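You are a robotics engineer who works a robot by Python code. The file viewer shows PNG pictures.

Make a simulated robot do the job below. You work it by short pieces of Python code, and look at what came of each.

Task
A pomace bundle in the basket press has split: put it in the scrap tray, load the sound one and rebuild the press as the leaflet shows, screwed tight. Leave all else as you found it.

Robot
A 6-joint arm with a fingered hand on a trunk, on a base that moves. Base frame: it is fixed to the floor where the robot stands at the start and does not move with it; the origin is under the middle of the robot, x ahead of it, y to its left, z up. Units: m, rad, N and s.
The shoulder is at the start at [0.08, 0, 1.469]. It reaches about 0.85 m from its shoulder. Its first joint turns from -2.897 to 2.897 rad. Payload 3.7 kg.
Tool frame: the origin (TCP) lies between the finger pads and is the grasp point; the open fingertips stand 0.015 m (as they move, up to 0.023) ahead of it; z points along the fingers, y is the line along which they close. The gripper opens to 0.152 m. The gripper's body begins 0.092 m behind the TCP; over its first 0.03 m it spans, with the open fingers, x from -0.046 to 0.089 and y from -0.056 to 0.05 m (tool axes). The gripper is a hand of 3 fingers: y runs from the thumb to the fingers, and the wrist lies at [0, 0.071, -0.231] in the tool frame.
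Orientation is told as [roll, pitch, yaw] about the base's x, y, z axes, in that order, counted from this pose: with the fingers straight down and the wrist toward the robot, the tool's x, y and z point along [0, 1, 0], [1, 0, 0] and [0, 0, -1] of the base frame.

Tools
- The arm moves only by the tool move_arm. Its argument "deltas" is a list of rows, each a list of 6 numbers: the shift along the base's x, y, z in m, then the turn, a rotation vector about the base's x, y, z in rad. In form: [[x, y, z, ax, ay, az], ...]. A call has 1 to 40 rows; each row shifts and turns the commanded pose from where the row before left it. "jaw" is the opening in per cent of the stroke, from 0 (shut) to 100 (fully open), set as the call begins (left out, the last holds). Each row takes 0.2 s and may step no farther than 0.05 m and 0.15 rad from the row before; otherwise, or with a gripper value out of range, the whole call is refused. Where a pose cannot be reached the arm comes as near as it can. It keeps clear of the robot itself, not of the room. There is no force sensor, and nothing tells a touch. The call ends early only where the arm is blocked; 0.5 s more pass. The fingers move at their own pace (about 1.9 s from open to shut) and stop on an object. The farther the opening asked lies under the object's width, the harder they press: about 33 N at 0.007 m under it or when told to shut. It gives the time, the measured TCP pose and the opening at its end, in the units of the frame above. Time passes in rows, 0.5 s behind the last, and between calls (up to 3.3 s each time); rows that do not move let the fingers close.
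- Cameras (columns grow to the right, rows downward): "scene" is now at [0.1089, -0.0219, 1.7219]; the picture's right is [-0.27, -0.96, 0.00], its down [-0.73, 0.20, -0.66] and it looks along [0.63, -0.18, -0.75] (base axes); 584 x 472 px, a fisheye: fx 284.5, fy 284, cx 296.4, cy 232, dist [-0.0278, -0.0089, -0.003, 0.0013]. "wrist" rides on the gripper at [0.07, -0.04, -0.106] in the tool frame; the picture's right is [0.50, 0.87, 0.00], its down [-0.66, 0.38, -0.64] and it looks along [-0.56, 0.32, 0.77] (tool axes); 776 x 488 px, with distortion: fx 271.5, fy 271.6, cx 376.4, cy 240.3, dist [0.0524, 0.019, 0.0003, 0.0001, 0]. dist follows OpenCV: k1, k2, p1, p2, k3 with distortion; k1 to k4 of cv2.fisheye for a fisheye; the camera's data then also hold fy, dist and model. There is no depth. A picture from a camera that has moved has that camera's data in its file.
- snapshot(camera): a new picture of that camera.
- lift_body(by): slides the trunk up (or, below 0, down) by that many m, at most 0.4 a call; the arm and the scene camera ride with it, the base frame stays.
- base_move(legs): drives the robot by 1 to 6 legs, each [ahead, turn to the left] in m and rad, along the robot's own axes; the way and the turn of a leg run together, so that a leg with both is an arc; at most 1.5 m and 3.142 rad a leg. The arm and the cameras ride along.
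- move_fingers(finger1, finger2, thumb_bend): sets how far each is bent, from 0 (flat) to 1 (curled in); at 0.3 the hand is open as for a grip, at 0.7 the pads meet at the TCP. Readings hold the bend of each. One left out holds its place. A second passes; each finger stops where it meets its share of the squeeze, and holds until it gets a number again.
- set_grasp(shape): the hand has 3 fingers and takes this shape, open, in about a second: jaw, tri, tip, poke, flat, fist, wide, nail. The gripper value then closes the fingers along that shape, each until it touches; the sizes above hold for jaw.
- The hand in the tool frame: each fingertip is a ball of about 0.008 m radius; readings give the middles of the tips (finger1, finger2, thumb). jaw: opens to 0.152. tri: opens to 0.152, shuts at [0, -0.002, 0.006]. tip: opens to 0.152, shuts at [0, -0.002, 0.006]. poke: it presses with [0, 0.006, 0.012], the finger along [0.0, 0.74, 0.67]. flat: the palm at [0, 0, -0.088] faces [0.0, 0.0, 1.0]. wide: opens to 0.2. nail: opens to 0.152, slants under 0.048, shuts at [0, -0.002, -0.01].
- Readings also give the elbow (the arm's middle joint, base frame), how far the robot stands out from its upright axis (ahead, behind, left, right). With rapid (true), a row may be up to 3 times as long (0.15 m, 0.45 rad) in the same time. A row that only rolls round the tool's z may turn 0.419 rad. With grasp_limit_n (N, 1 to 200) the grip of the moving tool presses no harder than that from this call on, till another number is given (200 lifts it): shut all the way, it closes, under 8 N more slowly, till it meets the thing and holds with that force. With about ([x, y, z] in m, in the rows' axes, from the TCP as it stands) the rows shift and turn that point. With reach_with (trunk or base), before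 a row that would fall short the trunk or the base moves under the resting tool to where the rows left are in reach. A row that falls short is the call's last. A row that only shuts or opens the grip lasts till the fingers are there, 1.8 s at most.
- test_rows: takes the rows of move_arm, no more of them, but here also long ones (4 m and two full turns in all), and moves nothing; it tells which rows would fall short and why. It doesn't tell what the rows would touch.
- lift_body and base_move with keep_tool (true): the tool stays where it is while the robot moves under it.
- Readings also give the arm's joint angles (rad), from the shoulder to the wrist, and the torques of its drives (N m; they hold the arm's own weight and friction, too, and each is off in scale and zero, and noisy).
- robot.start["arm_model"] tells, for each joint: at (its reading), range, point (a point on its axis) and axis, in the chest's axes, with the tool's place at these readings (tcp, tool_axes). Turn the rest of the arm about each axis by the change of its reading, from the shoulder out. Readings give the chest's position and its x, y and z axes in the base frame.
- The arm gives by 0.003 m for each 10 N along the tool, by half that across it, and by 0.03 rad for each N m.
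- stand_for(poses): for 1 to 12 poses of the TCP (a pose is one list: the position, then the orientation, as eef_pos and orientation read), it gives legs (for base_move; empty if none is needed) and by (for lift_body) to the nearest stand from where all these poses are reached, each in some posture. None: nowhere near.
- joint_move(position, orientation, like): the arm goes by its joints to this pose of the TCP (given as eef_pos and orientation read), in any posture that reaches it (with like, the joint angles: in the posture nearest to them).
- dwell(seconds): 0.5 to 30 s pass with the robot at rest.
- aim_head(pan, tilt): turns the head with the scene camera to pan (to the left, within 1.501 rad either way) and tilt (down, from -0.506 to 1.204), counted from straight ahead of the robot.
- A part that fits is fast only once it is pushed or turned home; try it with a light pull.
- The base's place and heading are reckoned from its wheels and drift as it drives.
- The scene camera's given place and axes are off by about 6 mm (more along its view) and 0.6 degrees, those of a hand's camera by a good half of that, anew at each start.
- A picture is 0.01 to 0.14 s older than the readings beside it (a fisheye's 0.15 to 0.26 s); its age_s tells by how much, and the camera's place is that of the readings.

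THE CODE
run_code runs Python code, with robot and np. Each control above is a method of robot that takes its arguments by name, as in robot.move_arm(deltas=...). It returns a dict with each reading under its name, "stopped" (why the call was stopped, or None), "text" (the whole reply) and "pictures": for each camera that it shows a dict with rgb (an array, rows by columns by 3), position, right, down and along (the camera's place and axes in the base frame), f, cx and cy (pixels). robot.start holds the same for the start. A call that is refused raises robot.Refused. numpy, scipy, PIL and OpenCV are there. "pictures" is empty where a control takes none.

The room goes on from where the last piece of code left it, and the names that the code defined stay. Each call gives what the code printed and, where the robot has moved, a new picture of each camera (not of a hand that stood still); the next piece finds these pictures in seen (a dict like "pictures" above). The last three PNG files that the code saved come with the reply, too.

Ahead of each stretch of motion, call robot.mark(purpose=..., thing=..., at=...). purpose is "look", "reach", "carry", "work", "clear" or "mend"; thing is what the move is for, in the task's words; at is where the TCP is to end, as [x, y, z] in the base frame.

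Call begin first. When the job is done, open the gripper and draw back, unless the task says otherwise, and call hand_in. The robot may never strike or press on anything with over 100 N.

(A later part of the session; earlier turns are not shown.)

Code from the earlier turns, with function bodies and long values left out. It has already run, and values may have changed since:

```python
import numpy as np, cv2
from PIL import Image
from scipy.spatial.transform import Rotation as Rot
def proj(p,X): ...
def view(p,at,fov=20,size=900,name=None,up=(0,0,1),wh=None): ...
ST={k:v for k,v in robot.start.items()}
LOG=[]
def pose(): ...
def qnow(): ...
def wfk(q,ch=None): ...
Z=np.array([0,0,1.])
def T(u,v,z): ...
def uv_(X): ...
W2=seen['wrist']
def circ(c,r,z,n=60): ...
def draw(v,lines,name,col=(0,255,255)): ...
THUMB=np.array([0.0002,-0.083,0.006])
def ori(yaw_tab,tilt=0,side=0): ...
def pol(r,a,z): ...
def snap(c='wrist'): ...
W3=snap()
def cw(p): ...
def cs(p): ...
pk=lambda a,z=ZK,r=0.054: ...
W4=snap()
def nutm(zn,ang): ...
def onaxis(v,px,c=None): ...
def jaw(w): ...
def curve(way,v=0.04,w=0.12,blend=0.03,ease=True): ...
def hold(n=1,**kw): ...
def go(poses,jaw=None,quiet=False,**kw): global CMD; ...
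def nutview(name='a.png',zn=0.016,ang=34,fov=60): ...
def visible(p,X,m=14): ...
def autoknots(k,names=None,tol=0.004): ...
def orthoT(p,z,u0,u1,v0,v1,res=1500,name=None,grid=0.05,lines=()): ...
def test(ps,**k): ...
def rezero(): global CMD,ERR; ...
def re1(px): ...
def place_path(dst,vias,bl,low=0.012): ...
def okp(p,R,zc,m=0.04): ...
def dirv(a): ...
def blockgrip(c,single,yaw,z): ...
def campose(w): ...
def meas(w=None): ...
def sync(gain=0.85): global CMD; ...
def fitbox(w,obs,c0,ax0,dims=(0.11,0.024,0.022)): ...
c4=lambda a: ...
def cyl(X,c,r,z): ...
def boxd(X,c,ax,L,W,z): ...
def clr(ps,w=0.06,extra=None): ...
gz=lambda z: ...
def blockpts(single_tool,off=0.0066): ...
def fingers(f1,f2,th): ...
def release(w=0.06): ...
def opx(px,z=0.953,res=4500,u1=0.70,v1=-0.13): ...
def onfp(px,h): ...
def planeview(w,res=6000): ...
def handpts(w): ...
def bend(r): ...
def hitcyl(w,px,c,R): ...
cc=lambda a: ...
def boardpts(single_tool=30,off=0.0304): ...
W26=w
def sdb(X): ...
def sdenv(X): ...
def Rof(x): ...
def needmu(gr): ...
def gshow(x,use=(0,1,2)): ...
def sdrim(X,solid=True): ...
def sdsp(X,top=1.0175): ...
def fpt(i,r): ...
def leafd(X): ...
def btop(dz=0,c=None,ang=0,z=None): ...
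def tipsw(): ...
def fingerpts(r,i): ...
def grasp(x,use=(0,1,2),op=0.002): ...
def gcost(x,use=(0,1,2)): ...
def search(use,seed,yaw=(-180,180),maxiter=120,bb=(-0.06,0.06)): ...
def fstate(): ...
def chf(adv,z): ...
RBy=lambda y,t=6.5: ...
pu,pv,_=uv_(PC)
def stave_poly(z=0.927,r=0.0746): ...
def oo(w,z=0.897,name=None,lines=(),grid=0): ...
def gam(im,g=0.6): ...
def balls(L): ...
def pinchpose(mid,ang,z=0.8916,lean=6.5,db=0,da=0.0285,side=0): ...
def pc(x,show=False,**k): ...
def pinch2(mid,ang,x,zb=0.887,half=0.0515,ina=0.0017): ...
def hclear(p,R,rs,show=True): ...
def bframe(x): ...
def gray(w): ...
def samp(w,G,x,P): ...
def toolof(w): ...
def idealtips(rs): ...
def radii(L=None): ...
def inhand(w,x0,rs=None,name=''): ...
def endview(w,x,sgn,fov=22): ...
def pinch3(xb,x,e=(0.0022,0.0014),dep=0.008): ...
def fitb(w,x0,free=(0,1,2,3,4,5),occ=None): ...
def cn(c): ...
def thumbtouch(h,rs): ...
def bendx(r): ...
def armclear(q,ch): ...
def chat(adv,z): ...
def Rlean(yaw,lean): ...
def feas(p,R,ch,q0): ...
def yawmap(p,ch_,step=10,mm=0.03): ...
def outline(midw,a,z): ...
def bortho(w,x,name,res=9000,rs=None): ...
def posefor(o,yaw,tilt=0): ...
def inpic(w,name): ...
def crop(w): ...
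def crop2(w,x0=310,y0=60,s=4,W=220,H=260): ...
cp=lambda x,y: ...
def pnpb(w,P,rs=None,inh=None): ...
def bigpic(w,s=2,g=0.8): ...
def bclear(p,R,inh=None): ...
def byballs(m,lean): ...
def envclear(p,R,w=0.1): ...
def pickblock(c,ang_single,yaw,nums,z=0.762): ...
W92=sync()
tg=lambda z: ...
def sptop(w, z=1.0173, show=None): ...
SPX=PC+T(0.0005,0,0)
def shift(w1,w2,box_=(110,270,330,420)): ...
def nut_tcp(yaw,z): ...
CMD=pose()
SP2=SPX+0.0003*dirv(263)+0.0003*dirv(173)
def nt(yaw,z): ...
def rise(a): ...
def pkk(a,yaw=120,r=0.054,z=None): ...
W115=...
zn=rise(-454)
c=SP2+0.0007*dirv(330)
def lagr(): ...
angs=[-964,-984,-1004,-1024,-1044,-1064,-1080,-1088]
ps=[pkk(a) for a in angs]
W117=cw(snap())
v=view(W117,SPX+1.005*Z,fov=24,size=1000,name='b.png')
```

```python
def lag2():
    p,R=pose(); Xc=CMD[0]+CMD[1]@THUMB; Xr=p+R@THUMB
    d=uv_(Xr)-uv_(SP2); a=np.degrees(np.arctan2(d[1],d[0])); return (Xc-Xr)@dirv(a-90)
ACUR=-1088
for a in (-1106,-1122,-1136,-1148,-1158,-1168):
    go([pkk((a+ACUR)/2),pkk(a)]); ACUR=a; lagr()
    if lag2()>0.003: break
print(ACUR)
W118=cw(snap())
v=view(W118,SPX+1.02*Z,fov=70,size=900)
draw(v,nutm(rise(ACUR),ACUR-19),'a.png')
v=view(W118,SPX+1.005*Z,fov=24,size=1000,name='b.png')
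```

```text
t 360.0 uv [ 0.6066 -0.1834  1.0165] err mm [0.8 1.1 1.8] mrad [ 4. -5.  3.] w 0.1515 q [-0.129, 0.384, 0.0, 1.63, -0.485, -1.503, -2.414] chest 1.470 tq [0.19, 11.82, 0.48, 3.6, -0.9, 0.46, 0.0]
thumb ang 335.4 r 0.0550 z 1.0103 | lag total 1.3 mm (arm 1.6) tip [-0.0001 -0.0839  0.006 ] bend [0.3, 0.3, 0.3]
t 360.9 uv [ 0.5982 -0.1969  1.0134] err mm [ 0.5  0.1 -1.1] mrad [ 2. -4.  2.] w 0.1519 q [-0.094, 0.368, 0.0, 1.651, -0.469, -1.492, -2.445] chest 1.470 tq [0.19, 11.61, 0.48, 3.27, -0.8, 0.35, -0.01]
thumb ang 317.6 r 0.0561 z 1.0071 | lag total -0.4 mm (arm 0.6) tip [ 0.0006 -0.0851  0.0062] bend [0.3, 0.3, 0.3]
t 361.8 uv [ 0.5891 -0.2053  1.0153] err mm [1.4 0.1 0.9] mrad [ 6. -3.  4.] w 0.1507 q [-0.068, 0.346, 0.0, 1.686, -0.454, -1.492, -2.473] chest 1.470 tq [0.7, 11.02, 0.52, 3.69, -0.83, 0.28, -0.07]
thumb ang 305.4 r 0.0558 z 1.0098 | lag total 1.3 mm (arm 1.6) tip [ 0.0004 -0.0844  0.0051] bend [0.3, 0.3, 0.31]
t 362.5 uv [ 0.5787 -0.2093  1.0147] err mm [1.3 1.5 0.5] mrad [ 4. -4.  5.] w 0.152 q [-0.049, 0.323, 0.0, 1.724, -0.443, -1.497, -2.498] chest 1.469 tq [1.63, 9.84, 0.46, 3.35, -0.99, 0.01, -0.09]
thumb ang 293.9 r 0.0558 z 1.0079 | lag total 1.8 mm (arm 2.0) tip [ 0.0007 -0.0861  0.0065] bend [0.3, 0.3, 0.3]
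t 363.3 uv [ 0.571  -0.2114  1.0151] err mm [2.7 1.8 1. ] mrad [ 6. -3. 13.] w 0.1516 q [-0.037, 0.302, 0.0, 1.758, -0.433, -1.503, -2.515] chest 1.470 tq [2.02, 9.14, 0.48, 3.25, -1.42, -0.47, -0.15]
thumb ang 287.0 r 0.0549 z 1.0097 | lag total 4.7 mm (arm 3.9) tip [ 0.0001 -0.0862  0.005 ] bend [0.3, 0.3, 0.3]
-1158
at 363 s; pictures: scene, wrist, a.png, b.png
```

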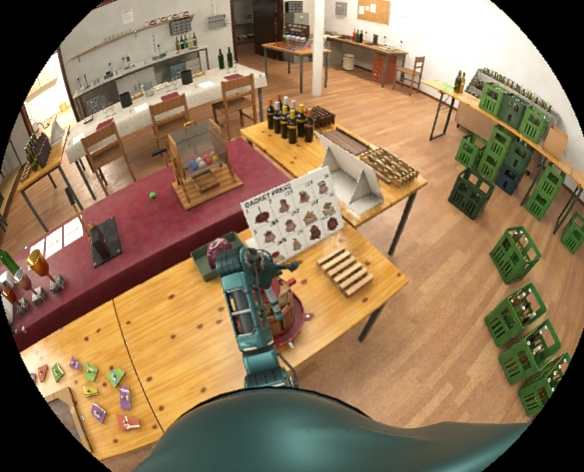

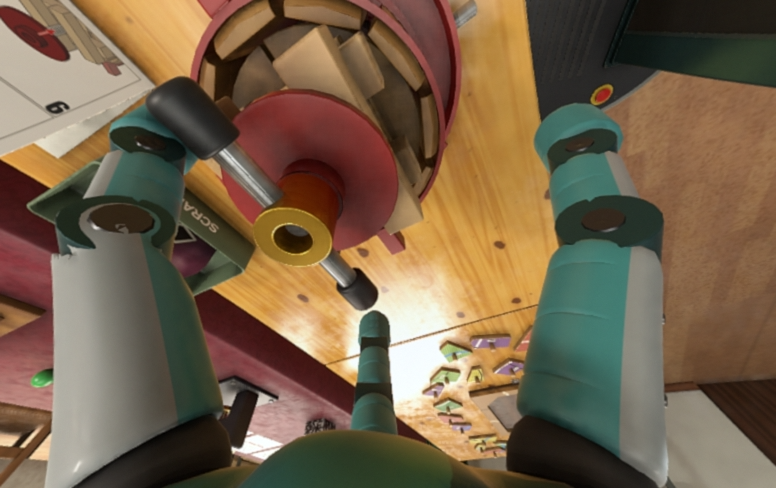

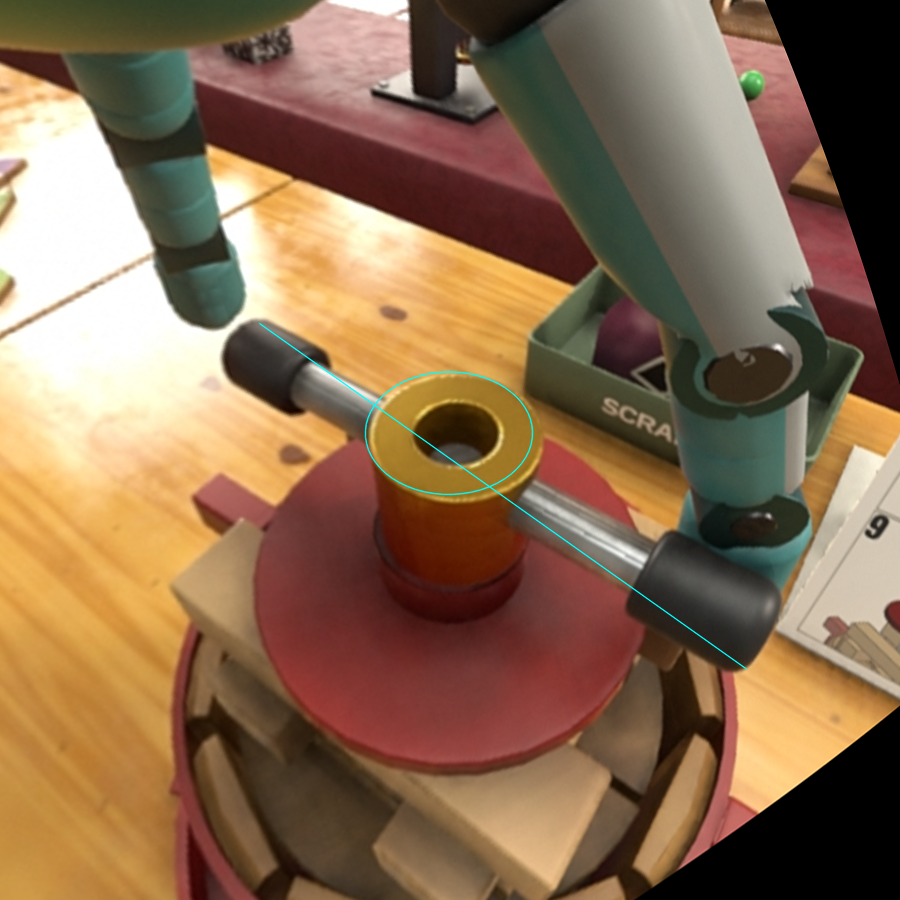

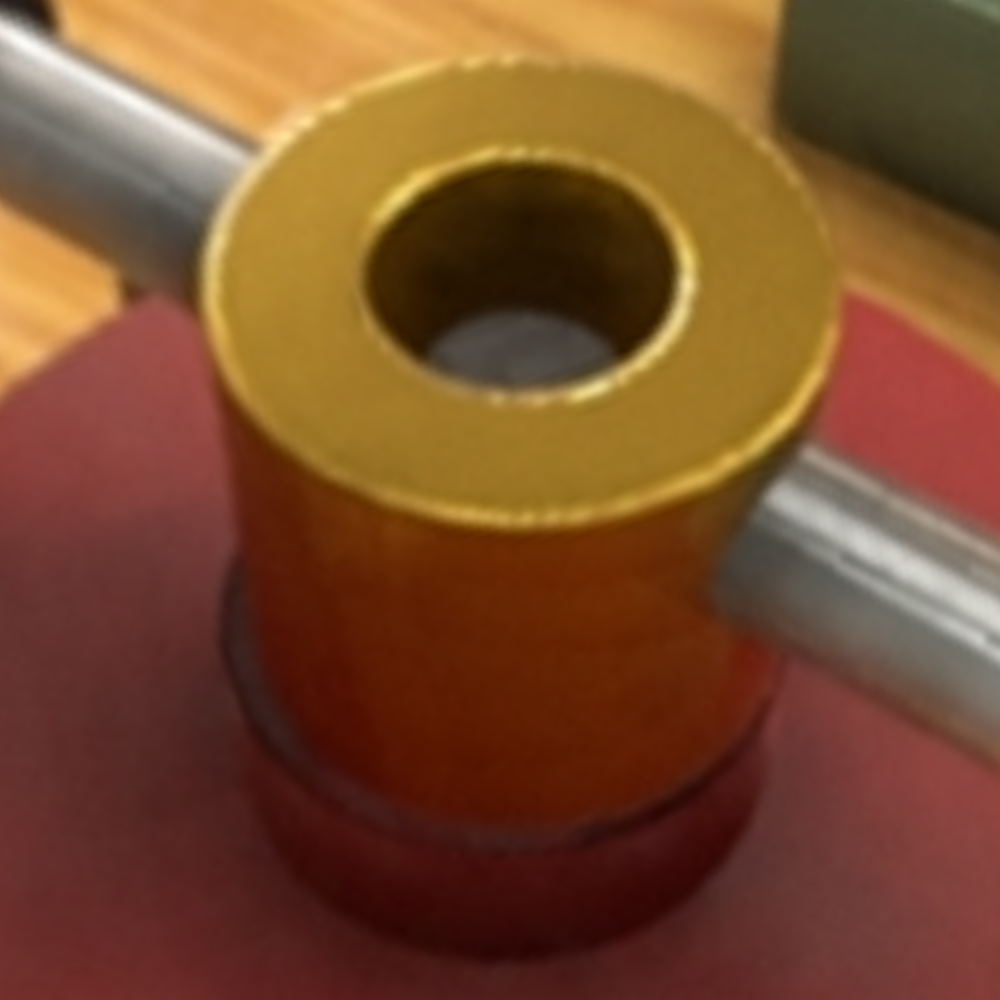

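```python
def hview(w,z=1.018):
    Ls=[np.array([SP2+z*Z-0.075*dirv(a),SP2+z*Z+0.075*dirv(a)]) for a in (80,90,100)]
    return orthoT(w,z,pu-0.06,pu+0.06,pv-0.085,pv+0.085,res=4000,grid=0,lines=Ls)
ims=[hview(W118),hview(W3),hview(W4)]
Image.fromarray(np.vstack(ims)).save('a.png')
def fest():
    q=qnow();return q
for L in LOG[-8:]: print(L['time_s'],L['joint torques'])
```

```text
351.6 [-0.49, 9.8, 0.57, 3.06, -0.58, 0.3, 0.03]
357.3 [-0.85, 8.91, 0.4, 3.44, -0.35, 0.41, -0.04]
359.1 [0.11, 12.07, 0.51, 3.66, -0.86, 0.54, -0.01]
360.0 [0.19, 11.82, 0.48, 3.6, -0.9, 0.46, 0.0]
360.9 [0.19, 11.61, 0.48, 3.27, -0.8, 0.35, -0.01]
361.8 [0.7, 11.02, 0.52, 3.69, -0.83, 0.28, -0.07]
362.5 [1.63, 9.84, 0.46, 3.35, -0.99, 0.01, -0.09]
363.3 [2.02, 9.14, 0.48, 3.25, -1.42, -0.47, -0.15]
at 363 s; pictures: a.png
```

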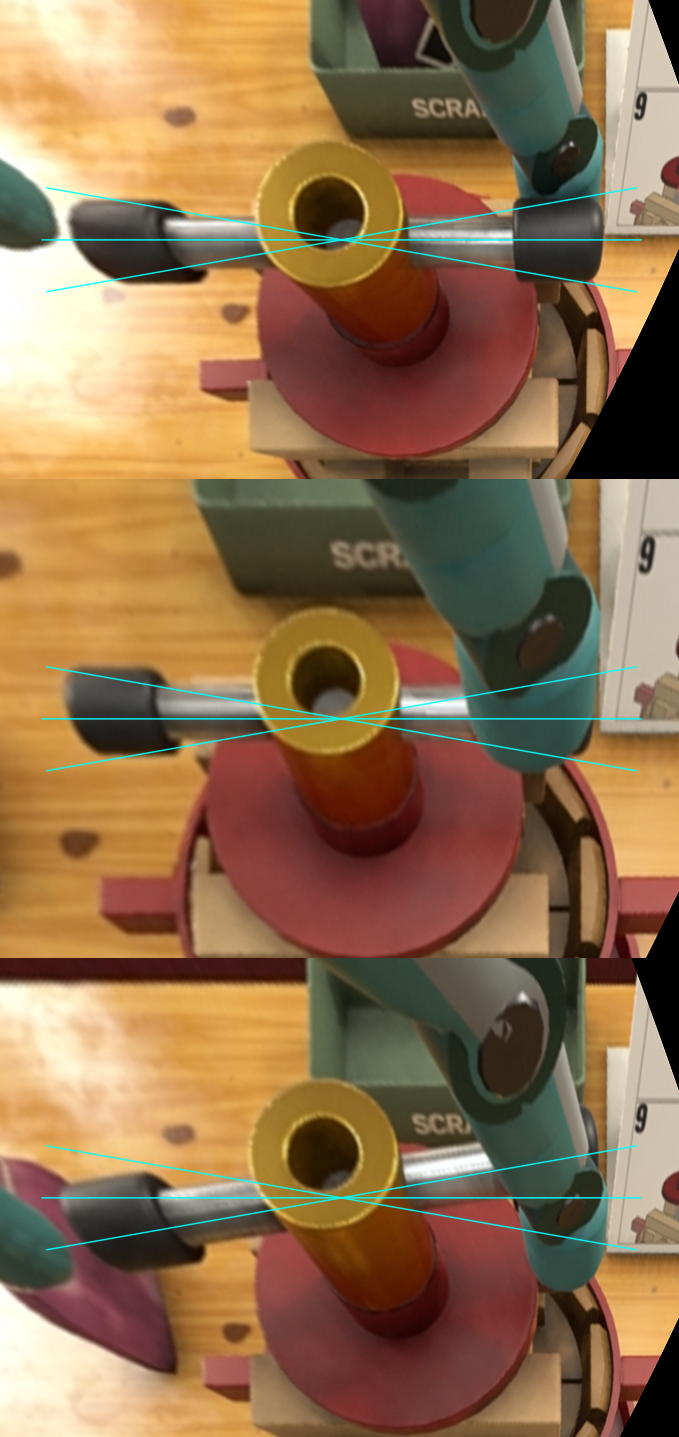

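```python
go([pkk(-1161),pkk(-1163.5)]); ACUR=-1163.5; lagr()
W119=cw(snap())
Image.fromarray(np.vstack([hview(W118),hview(W119)])).save('a.png')
```

```text
t 364.1 uv [ 0.5678 -0.2126  1.0144] err mm [4.5 0.9 0.3] mrad [ 4. -4. 16.] w 0.1519 q [-0.03, 0.291, 0.0, 1.778, -0.426, -1.504, -2.529] chest 1.470 tq [2.49, 8.56, 0.42, 2.86, -1.61, -0.86, -0.22]
thumb ang 284.0 r 0.0540 z 1.0078 | lag total 7.1 mm (arm 5.8) tip [-0.0005 -0.0851  0.0063] bend [0.3, 0.3, 0.3]
at 364 s; pictures: scene, wrist, a.png
```

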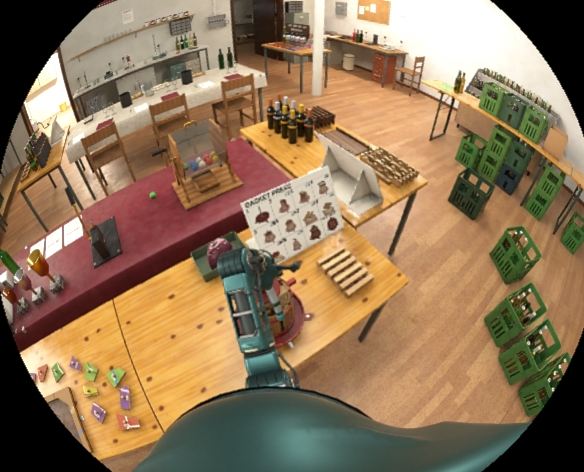

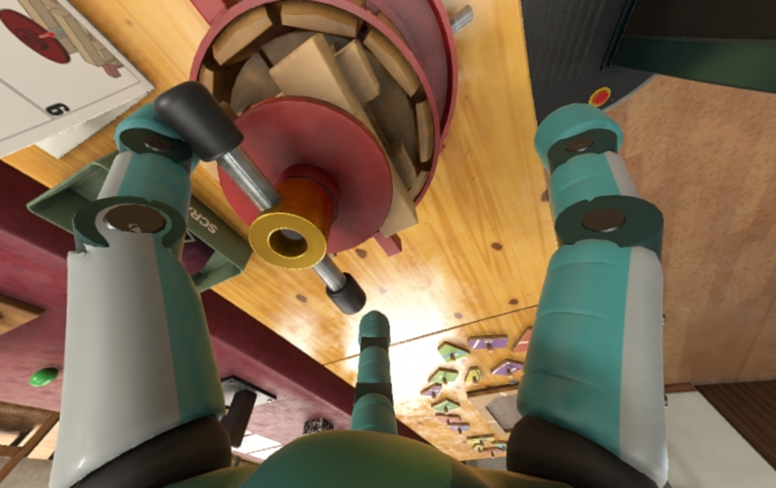

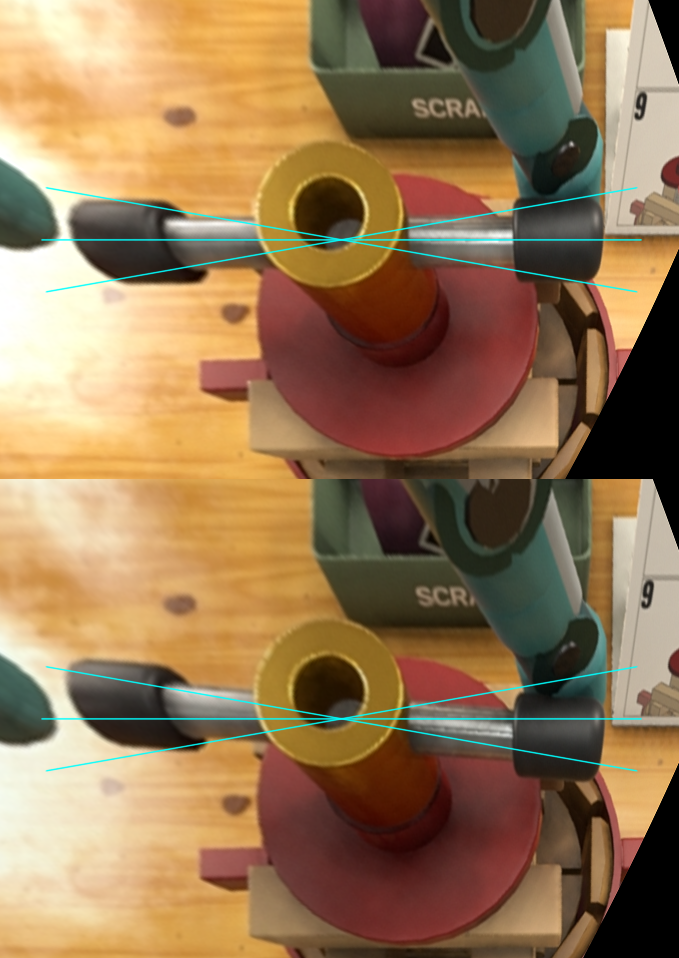

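```python
def jac(q,pt):
    p,R=wfk(q)[:2];J=[]
    for i in range(7):
        q2=q.copy();q2[i]+=1e-4;p2,R2=wfk(q2)[:2]
        J.append(((p2+R2@pt)-(p+R@pt))/1e-4)
    return np.array(J)
J=jac(qnow(),THUMB+np.array([0,0,-0.01])); t=dirv(284-90)
print('torque per N',np.round(J@t,3))
free=np.array([0.0,10.3,0.5,3.3,-0.65,0.3,0.0])
for L in LOG[-4:]:
    d=np.array(L['joint torques'])-free; print(L['time_s'],np.round(d,2),np.round((J@t)@d/((J@t)@(J@t)),1))
# best stored views of the leaflet
X=T(0.79,-0.42,0.84)
sc=[]
for k in list(globals()):
    if k[0]=='W' and k[1:].isdigit():
        w=globals()[k]
        if isinstance(w,dict) and 'rgb' in w:
            px=np.atleast_2d(proj(w,X[None]))[0]; d=X-w['position']
            if d@w['along']>0 and 20<px[0]<756 and 20<px[1]<468: sc.append((round(np.linalg.norm(d),3),k,np.round(px)))
print(sorted(sc,key=lambda x:x[0])[:25])
```

```text
torque per N [ 0.35  -0.379  0.    -0.112 -0.177 -0.203 -0.027]
361.8 [ 0.7   0.72  0.02  0.39 -0.18 -0.02 -0.07] -0.1
362.5 [ 1.63 -0.46 -0.04  0.05 -0.34 -0.29 -0.09] 2.4
363.3 [ 2.02 -1.16 -0.02 -0.05 -0.77 -0.77 -0.15] 4.1
364.1 [ 2.49 -1.74 -0.08 -0.44 -0.96 -1.16 -0.22] 5.7
[(np.float64(0.33), 'W2', array([469.,  88.])), (np.float64(0.361), 'W92', array([121., 231.])), (np.float64(0.362), 'W91', array([121., 229.])), (np.float64(0.363), 'W26', array([202., 295.])), (np.float64(0.365), 'W82', array([206., 302.])), (np.float64(0.366), 'W81', array([207., 301.])), (np.float64(0.37), 'W90', array([141., 217.])), (np.float64(0.382), 'W78', array([164., 449.])), (np.float64(0.385), 'W80', array([222., 264.])), (np.float64(0.386), 'W25', array([220., 272.])), (np.float64(0.386), 'W27', array([212., 238.])), (np.float64(0.392), 'W96', array([224., 270.])), (np.float64(0.392), 'W97', array([223.,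 271.])), (np.float64(0.397), 'W17', array([158., 199.])), (np.float64(0.402), 'W95', array([227., 263.])), (np.float64(0.408), 'W16', array([24., 24.])), (np.float64(0.433), 'W24', array([130., 132.])), (np.float64(0.437), 'W10', array([233., 248.])), (np.float64(0.442), 'W113', array([261., 261.])), (np.float64(0.443), 'W114', array([261., 262.])), (np.float64(0.466), 'W9', array([227., 216.])), (np.float64(0.575), 'W1', array([382., 187.])), (np.float64(0.606), 'W61', array([729., 403.])), (np.float64(0.607), 'W62', array([723., 405.])), (np.float64(0.607), 'W63', array([722., 404.]))]
at 364 s; pictures: none, as the robot has not moved
```

```python
view(W2,T(0.83,-0.47,0.88),fov=70,wh=(1300,1000),name='a.png')
view(W26,T(0.81,-0.45,0.85),fov=60,wh=(1300,1000),name='b.png')
view(W92,T(0.81,-0.45,0.85),fov=60,wh=(1300,1000),name='c.png');
```

```text
at 364 s; pictures: a.png, b.png, c.png
```

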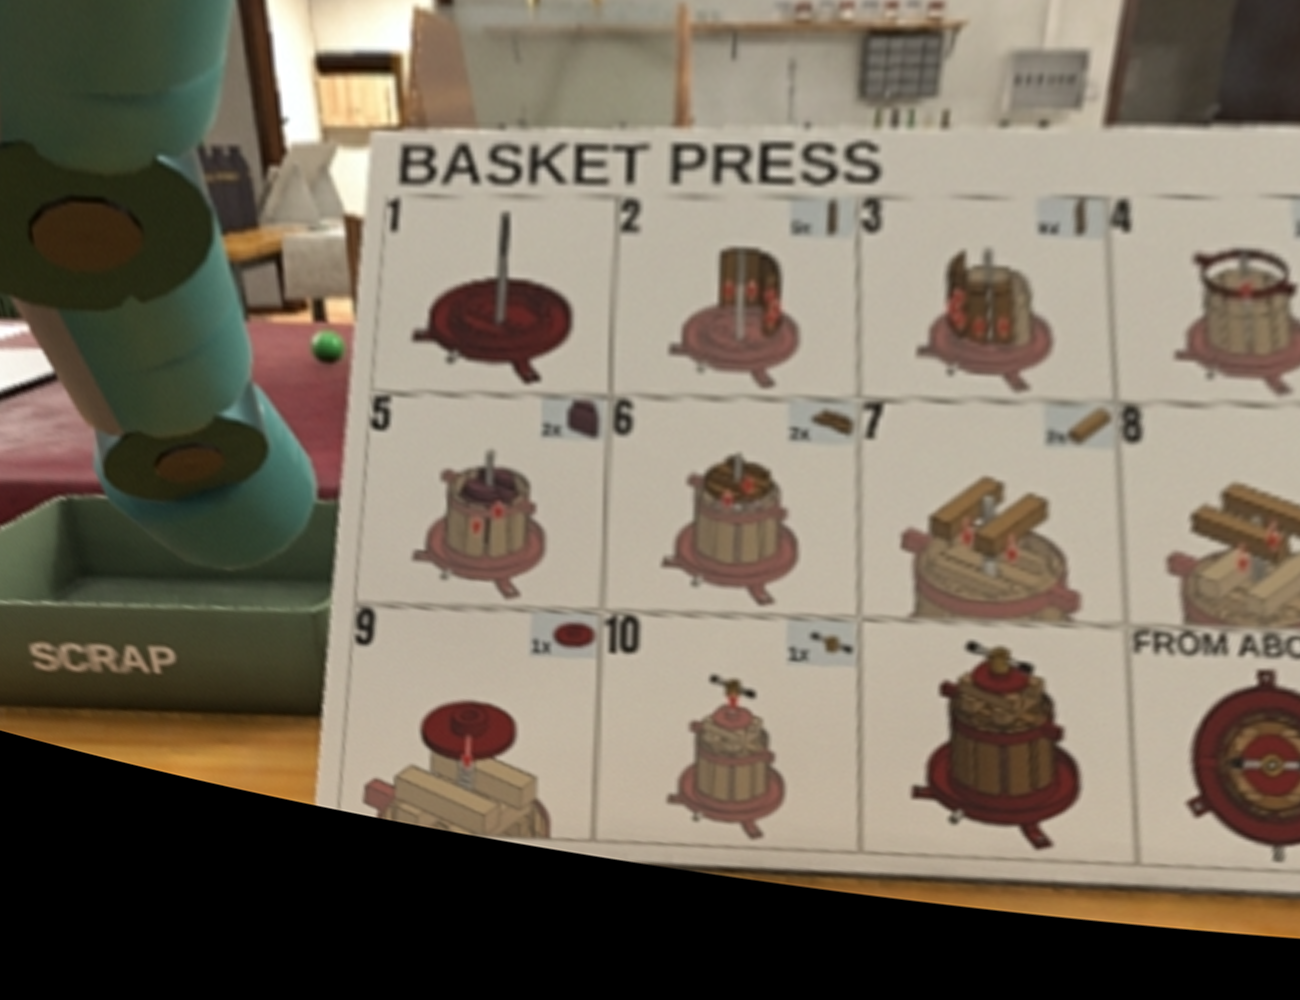

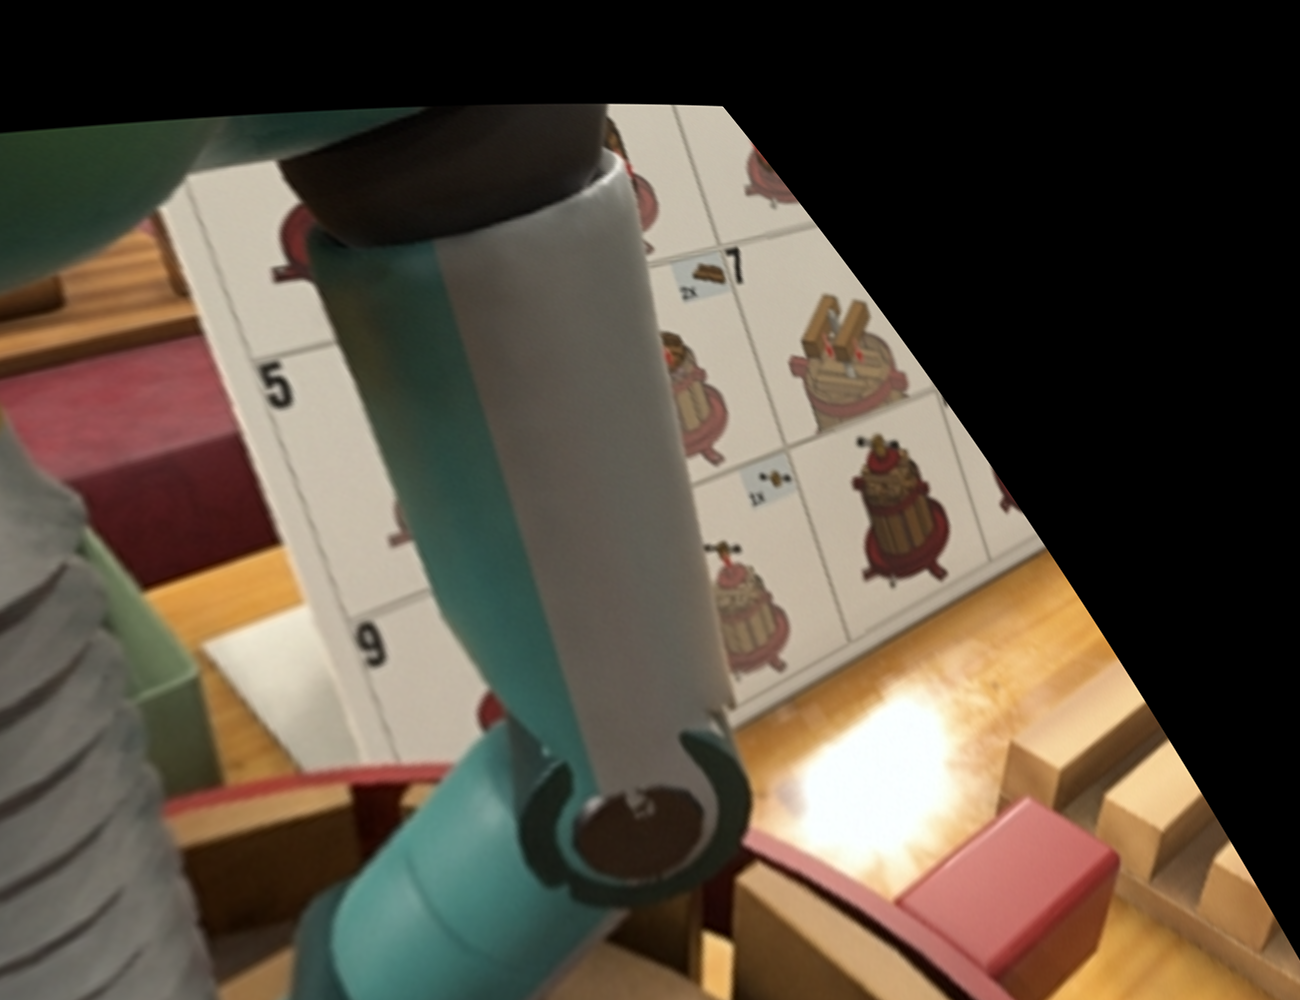

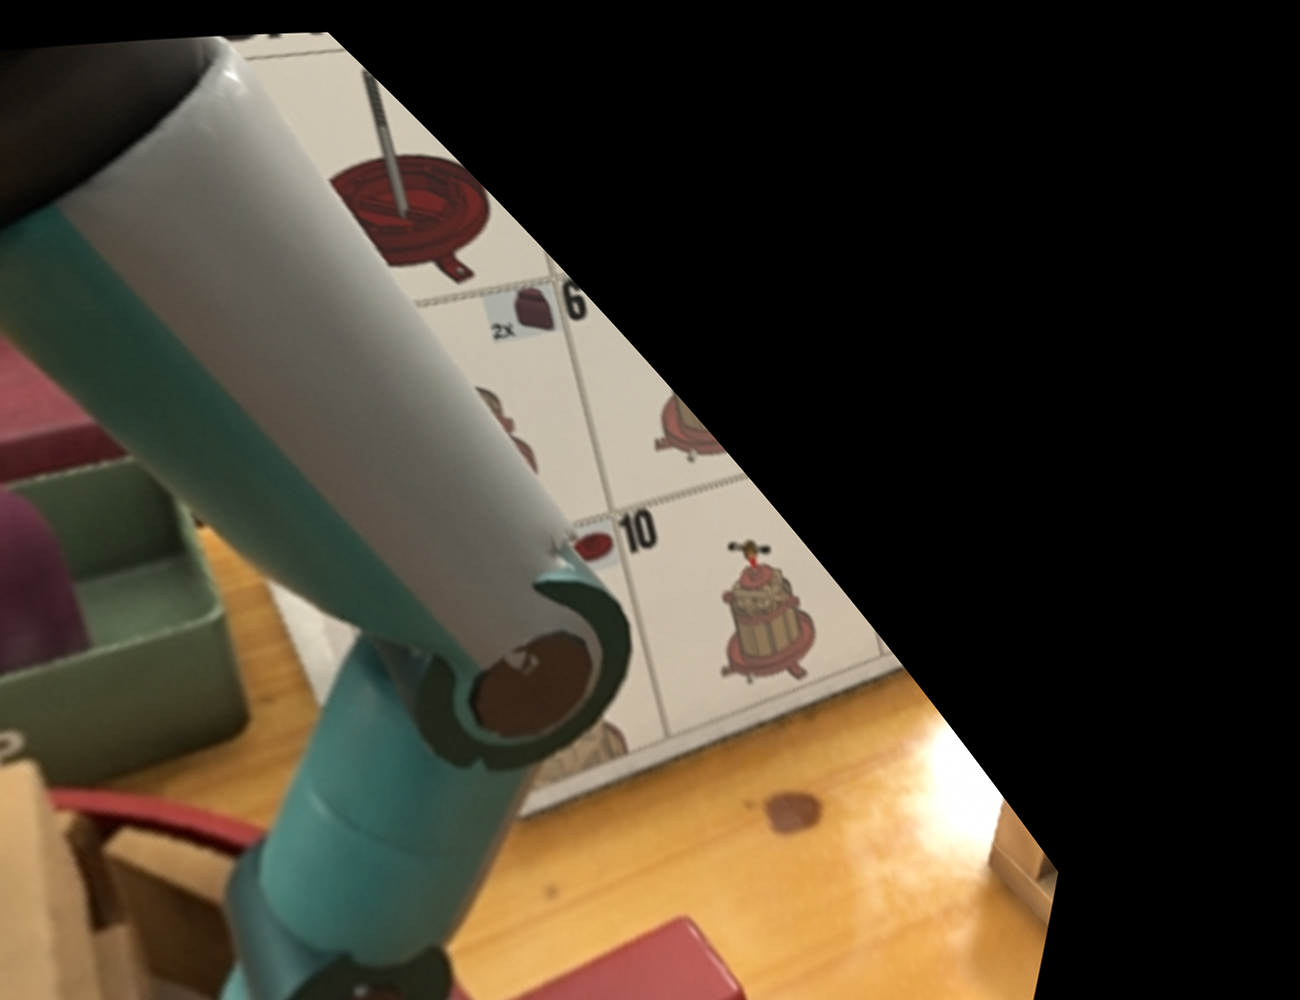

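```python
go([pkk(-1167),pkk(-1171)]); ACUR=-1171; lagr()
d=np.array(ST['joint torques'])-free; print(np.round(d,2),np.round((J@t)@d/((J@t)@(J@t)),1))
W120=cw(snap())
Image.fromarray(np.vstack([hview(W119),hview(W120)])).save('a.png')
```

```text
t 365.0 uv [ 0.5615 -0.2129  1.0151] err mm [5.2 0.8 1.1] mrad [ 3. -5. 21.] w 0.1519 q [-0.021, 0.274, 0.0, 1.801, -0.417, -1.506, -2.541] chest 1.470 tq [3.78, 6.64, 0.51, 3.03, -2.23, -1.21, -0.28]
thumb ang 277.9 r 0.0545 z 1.0089 | lag total 8.3 mm (arm 6.7) tip [ 0.     -0.0866  0.0061] bend [0.3, 0.3, 0.3]
[ 3.78 -3.66  0.01 -0.27 -1.58 -1.51 -0.28] 9.5
at 365 s; pictures: scene, wrist, a.png
```

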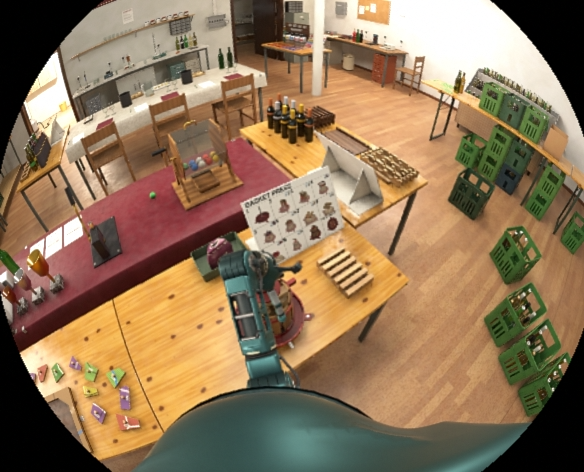

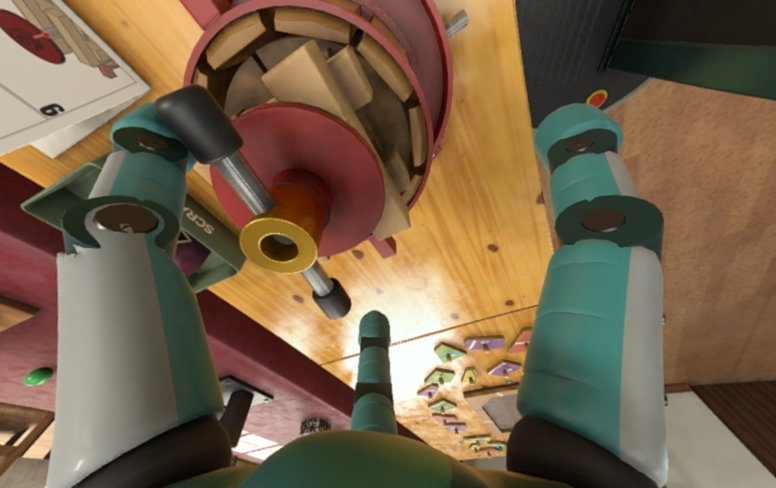

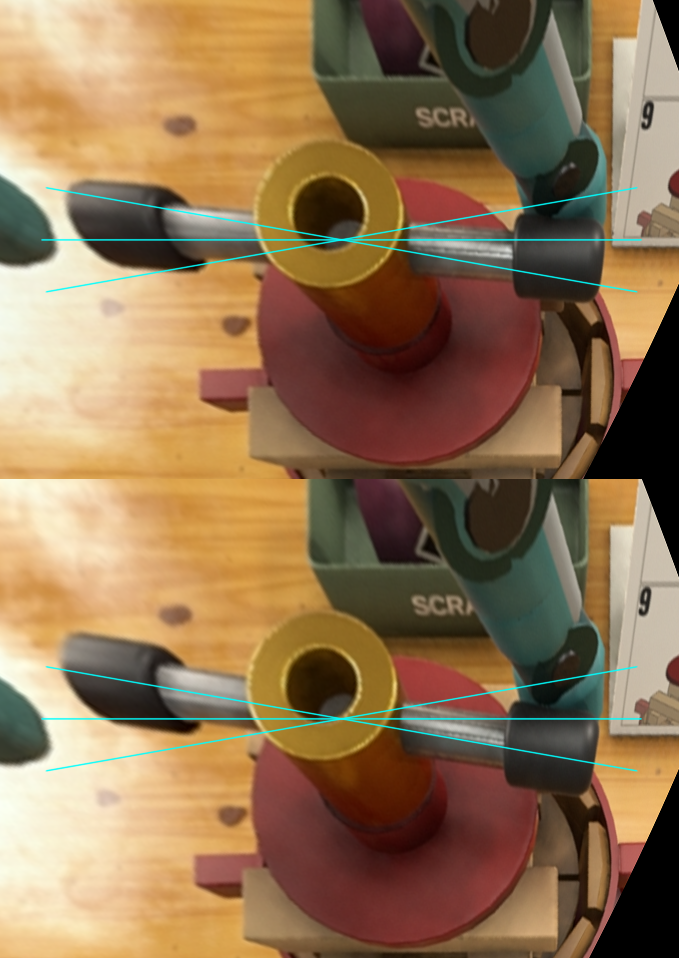

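```python
for end in [(T(0.50,-0.06,1.10),ori(110)),(T(0.48,-0.10,1.10),ori(110)),(T(0.50,-0.03,1.10),ori(115)),(T(0.52,-0.02,1.11),ori(120))]:
    a=pkk(-1152)
    way=[a,(a[0]+0.075*Z,a[1]),end]
    ps=[pkk(-1163),a]+curve(way,v=0.035,w=0.1,blend=0.03)
    test(ps)
ps_out=[pkk(-1163),a]+curve([a,(a[0]+0.08*Z,a[1]),(T(0.50,-0.03,1.10),ori(115))],v=0.035,w=0.1,blend=0.03)
H=handpts(0.152)
hs=np.array([SP2+1.018*Z+s*dirv(81) for s in np.linspace(-0.065,0.065,40)])
for p,R in ps_out:
    X=p+H[:,:3]@R.T
    print(uv_(p),round(float((np.linalg.norm(X[:,None]-hs[None],axis=2)-H[:,3:4]-0.009).min())*1e3))
```

```text
10 rows; would fall short: row 9, 10 (row 9: joint 5 at its end (1 is at the shoulder); short by 0.024 m and 0.035 rad; no clear posture reaches the last pose from here; it does with the base -0.1 m ahead and 0.0 to the left; it does with the tool turned by [-0.262, -0.017, 0.0] rad about the base axes; with reach_with the robot looks for a place from which the rows are in reach) | q end [-0.49  0.19  0.    2.25 -0.8  -2.01 -2.32] ikerr 0.0192 margin 0.000
10 rows; would fall short: row 9, 10 (row 9: joint 5 at its end (1 is at the shoulder); short by 0.011 m and 0.017 rad; no clear posture reaches the last pose from here; it does with the base -0.1 m ahead and 0.0 to the left; it does with the tool turned by [-0.262, -0.017, 0.0] rad about the base axes; with reach_with the robot looks for a place from which the rows are in reach) | q end [-0.35  0.15  0.    2.32 -0.74 -2.01 -2.42] ikerr 0.0117 margin 0.000
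11 rows; would fall short: row 10, 11 (row 10: joint 5 at its end (1 is at the shoulder); short by 0.033 m and 0.017 rad; no clear posture reaches the last pose from here; it does with the base -0.1 m ahead and 0.0 to the left; it does with the tool turned by [-0.262, -0.052, 0.0] rad about the base axes; with reach_with the robot looks for a place from which the rows are in reach) | q end [-0.58  0.18  0.    2.25 -0.8  -2.01 -2.32] ikerr 0.0198 margin 0.000
11 rows; would fall short: row 10, 11 (row 10: joint 5 at its end (1 is at the shoulder); short by 0.023 m and 0.0 rad; no clear posture reaches the last pose from here; it does with the base -0.1 m ahead and 0.0 to the left; it does with the tool turned by [-0.244, -0.07, 0.0] rad about the base axes; with reach_with the robot looks for a place from which the rows are in reach) | q end [-0.59  0.26  0.    2.2  -0.77 -2.01 -2.38] ikerr 0.0156 margin 0.000
[ 0.5642 -0.2146  1.0141] -2
[ 0.5743 -0.2123  1.0142] 7
[ 0.5743 -0.2123  1.0308] 10
[ 0.5743 -0.2123  1.0641] 30
[ 0.5688 -0.1988  1.0917] 53
[ 0.5564 -0.1685  1.0956] 55
[ 0.5439 -0.1377  1.0966] 58
[ 0.5313 -0.1069  1.0976] 65
[ 0.5188 -0.0762  1.0985] 76
[ 0.5063 -0.0454  1.0995] 95
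[ 0.5  -0.03  1.1 ] 106
at 365 s; pictures: scene, wrist
```

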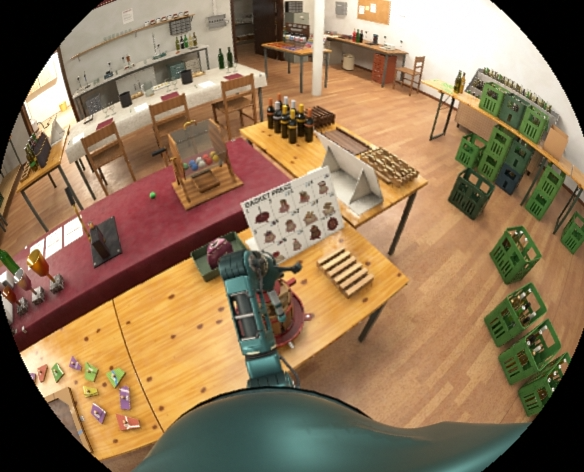

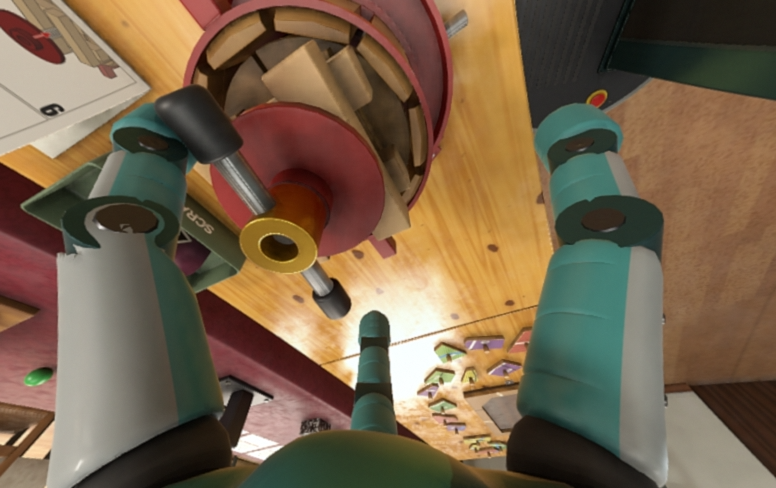

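```python
Rend=Rot.from_rotvec([-0.32,0,0]).as_matrix()@ori(108)
end=(T(0.49,-0.05,1.10),Rend)
a=pkk(-1150)
ps_out=[pkk(-1162),a]+curve([a,(a[0]+0.08*Z,a[1]),end],v=0.035,w=0.1,blend=0.03)
cl=[round(float((np.linalg.norm((p+H[:,:3]@R.T)[:,None]-hs[None],axis=2)-H[:,3:4]-0.009).min())*1e3) for p,R in ps_out];print(cl)
if test(ps_out) and min(cl[1:])>5:
    robot.mark(purpose='clear',thing='basket press',at=list(map(float,end[0])))
    go(ps_out,jaw=100)
    W121=cw(snap()); S9=cs(snap('scene'))
    view(S9,T(0.72,-0.22,0.88),fov=45,size=1000,name='a.png')
    view(W121,SPX+0.93*Z,fov=60,size=1000,name='b.png')
```

```text
[-2, 9, 11, 29, 53, 61, 69, 82, 98, 117, 128]
11 rows; every row is in reach | q end [-0.75  0.17  0.    2.18 -1.21 -2.01 -2.26] ikerr 0.0002 margin 0.000
t 367.7 uv [ 0.4889 -0.0483  1.0993] err mm [-0.7  1.9 -0.7] mrad [ 2. -3.  2.] w 0.1518 q [-0.75, 0.166, 0.0, 2.178, -1.208, -2.009, -2.253] chest 1.469 tq [0.36, 8.35, 0.52, 2.48, -0.75, 0.45, -0.03]
at 368 s; pictures: scene, wrist, a.png, b.png
```

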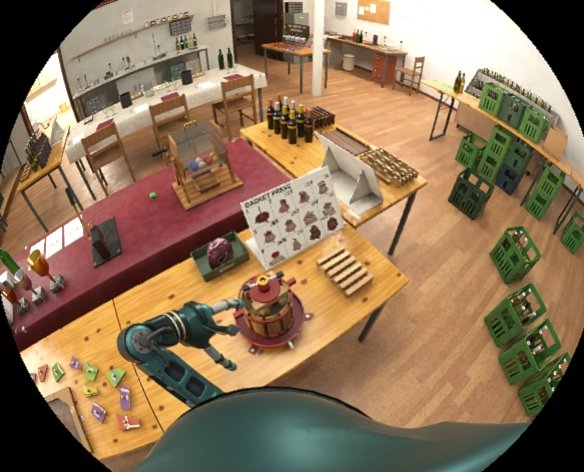

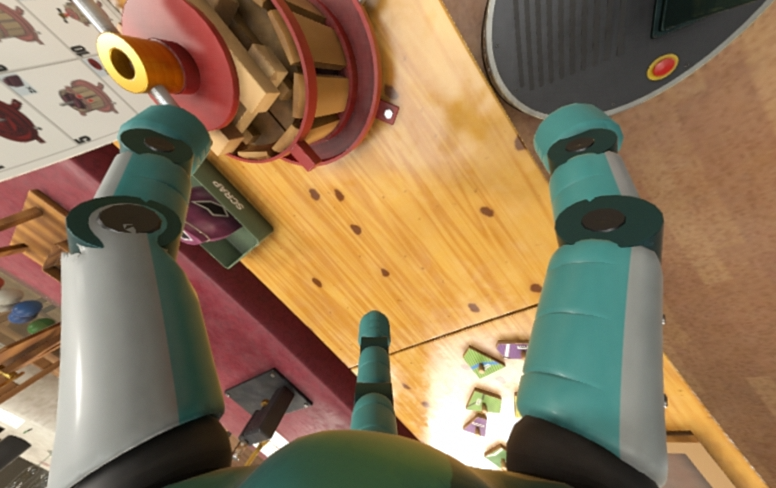

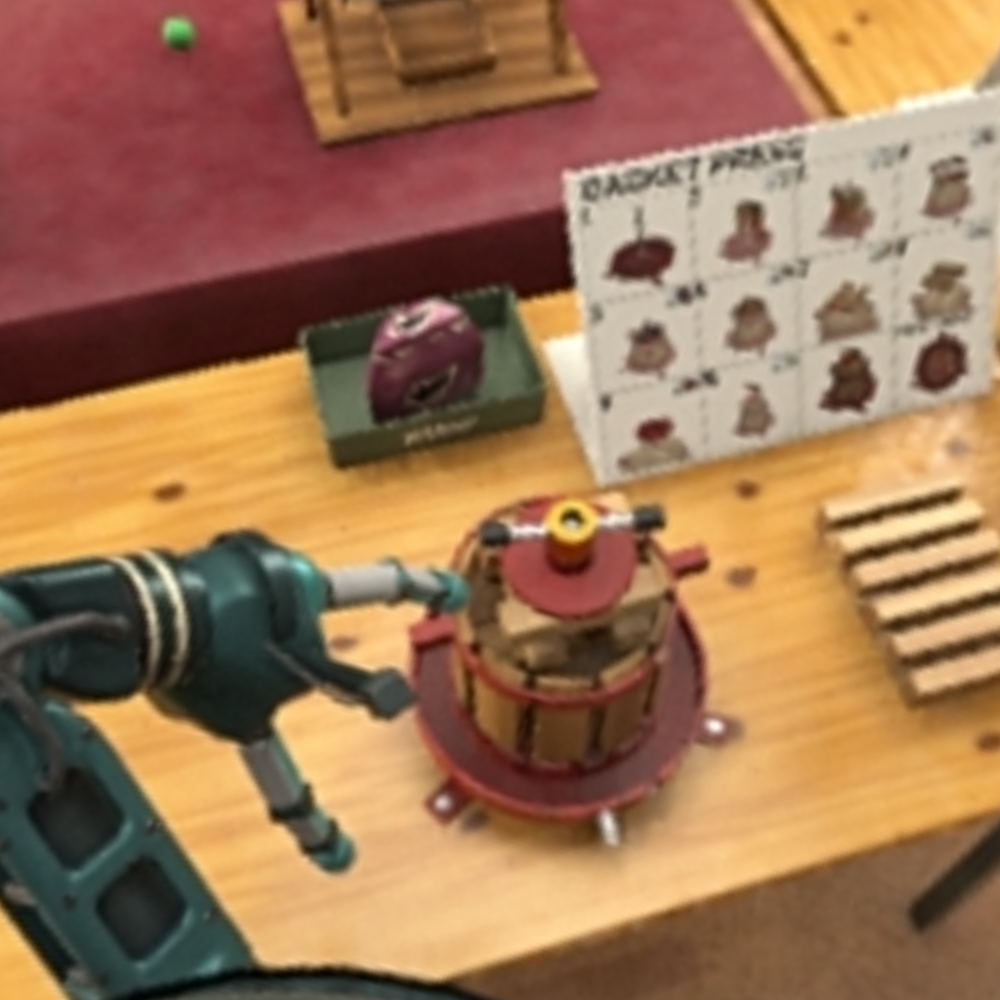

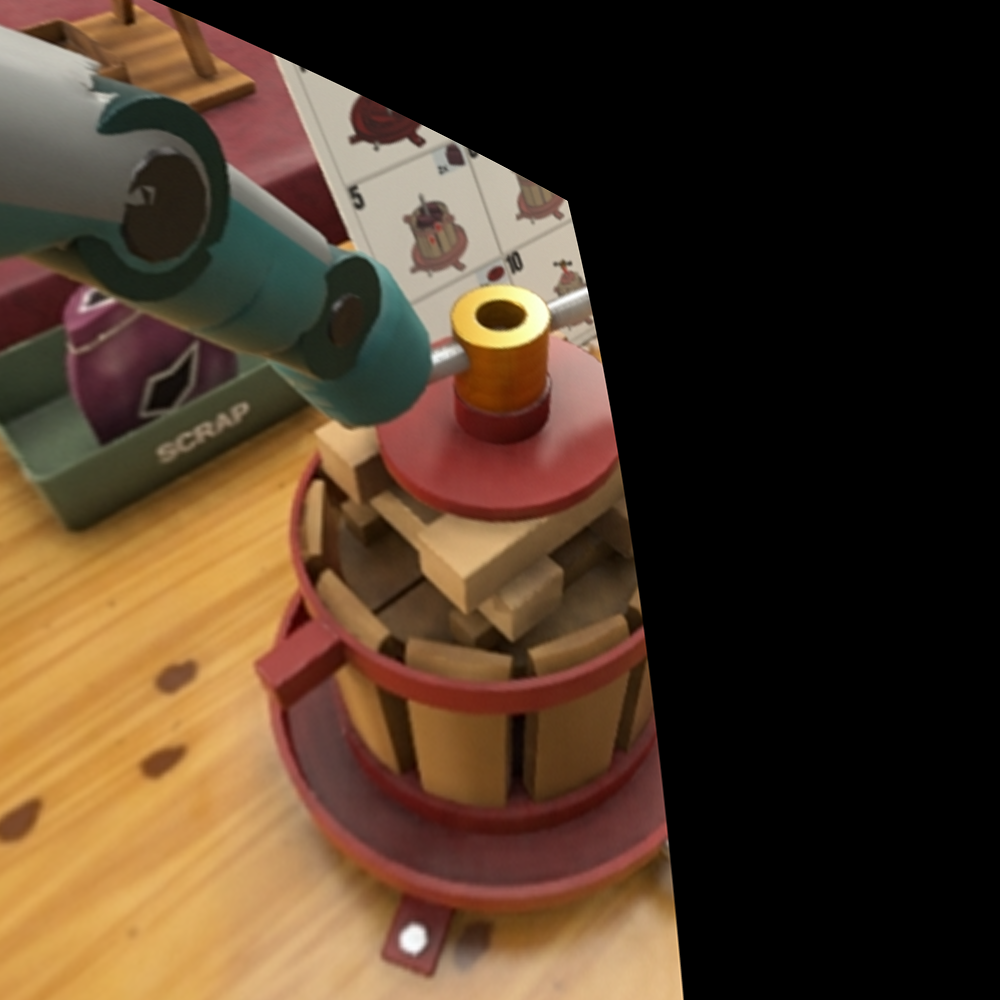

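```python
S0=robot.start['pictures']['scene']
try: S0c=cs(S0)
except Exception as e: print(e); S0c=S0
A=orthoT(S0c,0.745,0.35,1.25,-0.85,0.55,res=750,grid=0.1);B=orthoT(S9,0.745,0.35,1.25,-0.85,0.55,res=750,grid=0.1)
Image.fromarray(np.vstack([A,B])).save('a.png')
Image.fromarray(np.vstack([hview(S9),hview(W121)])).save('b.png')
```

```text
at 368 s; pictures: a.png, b.png
```

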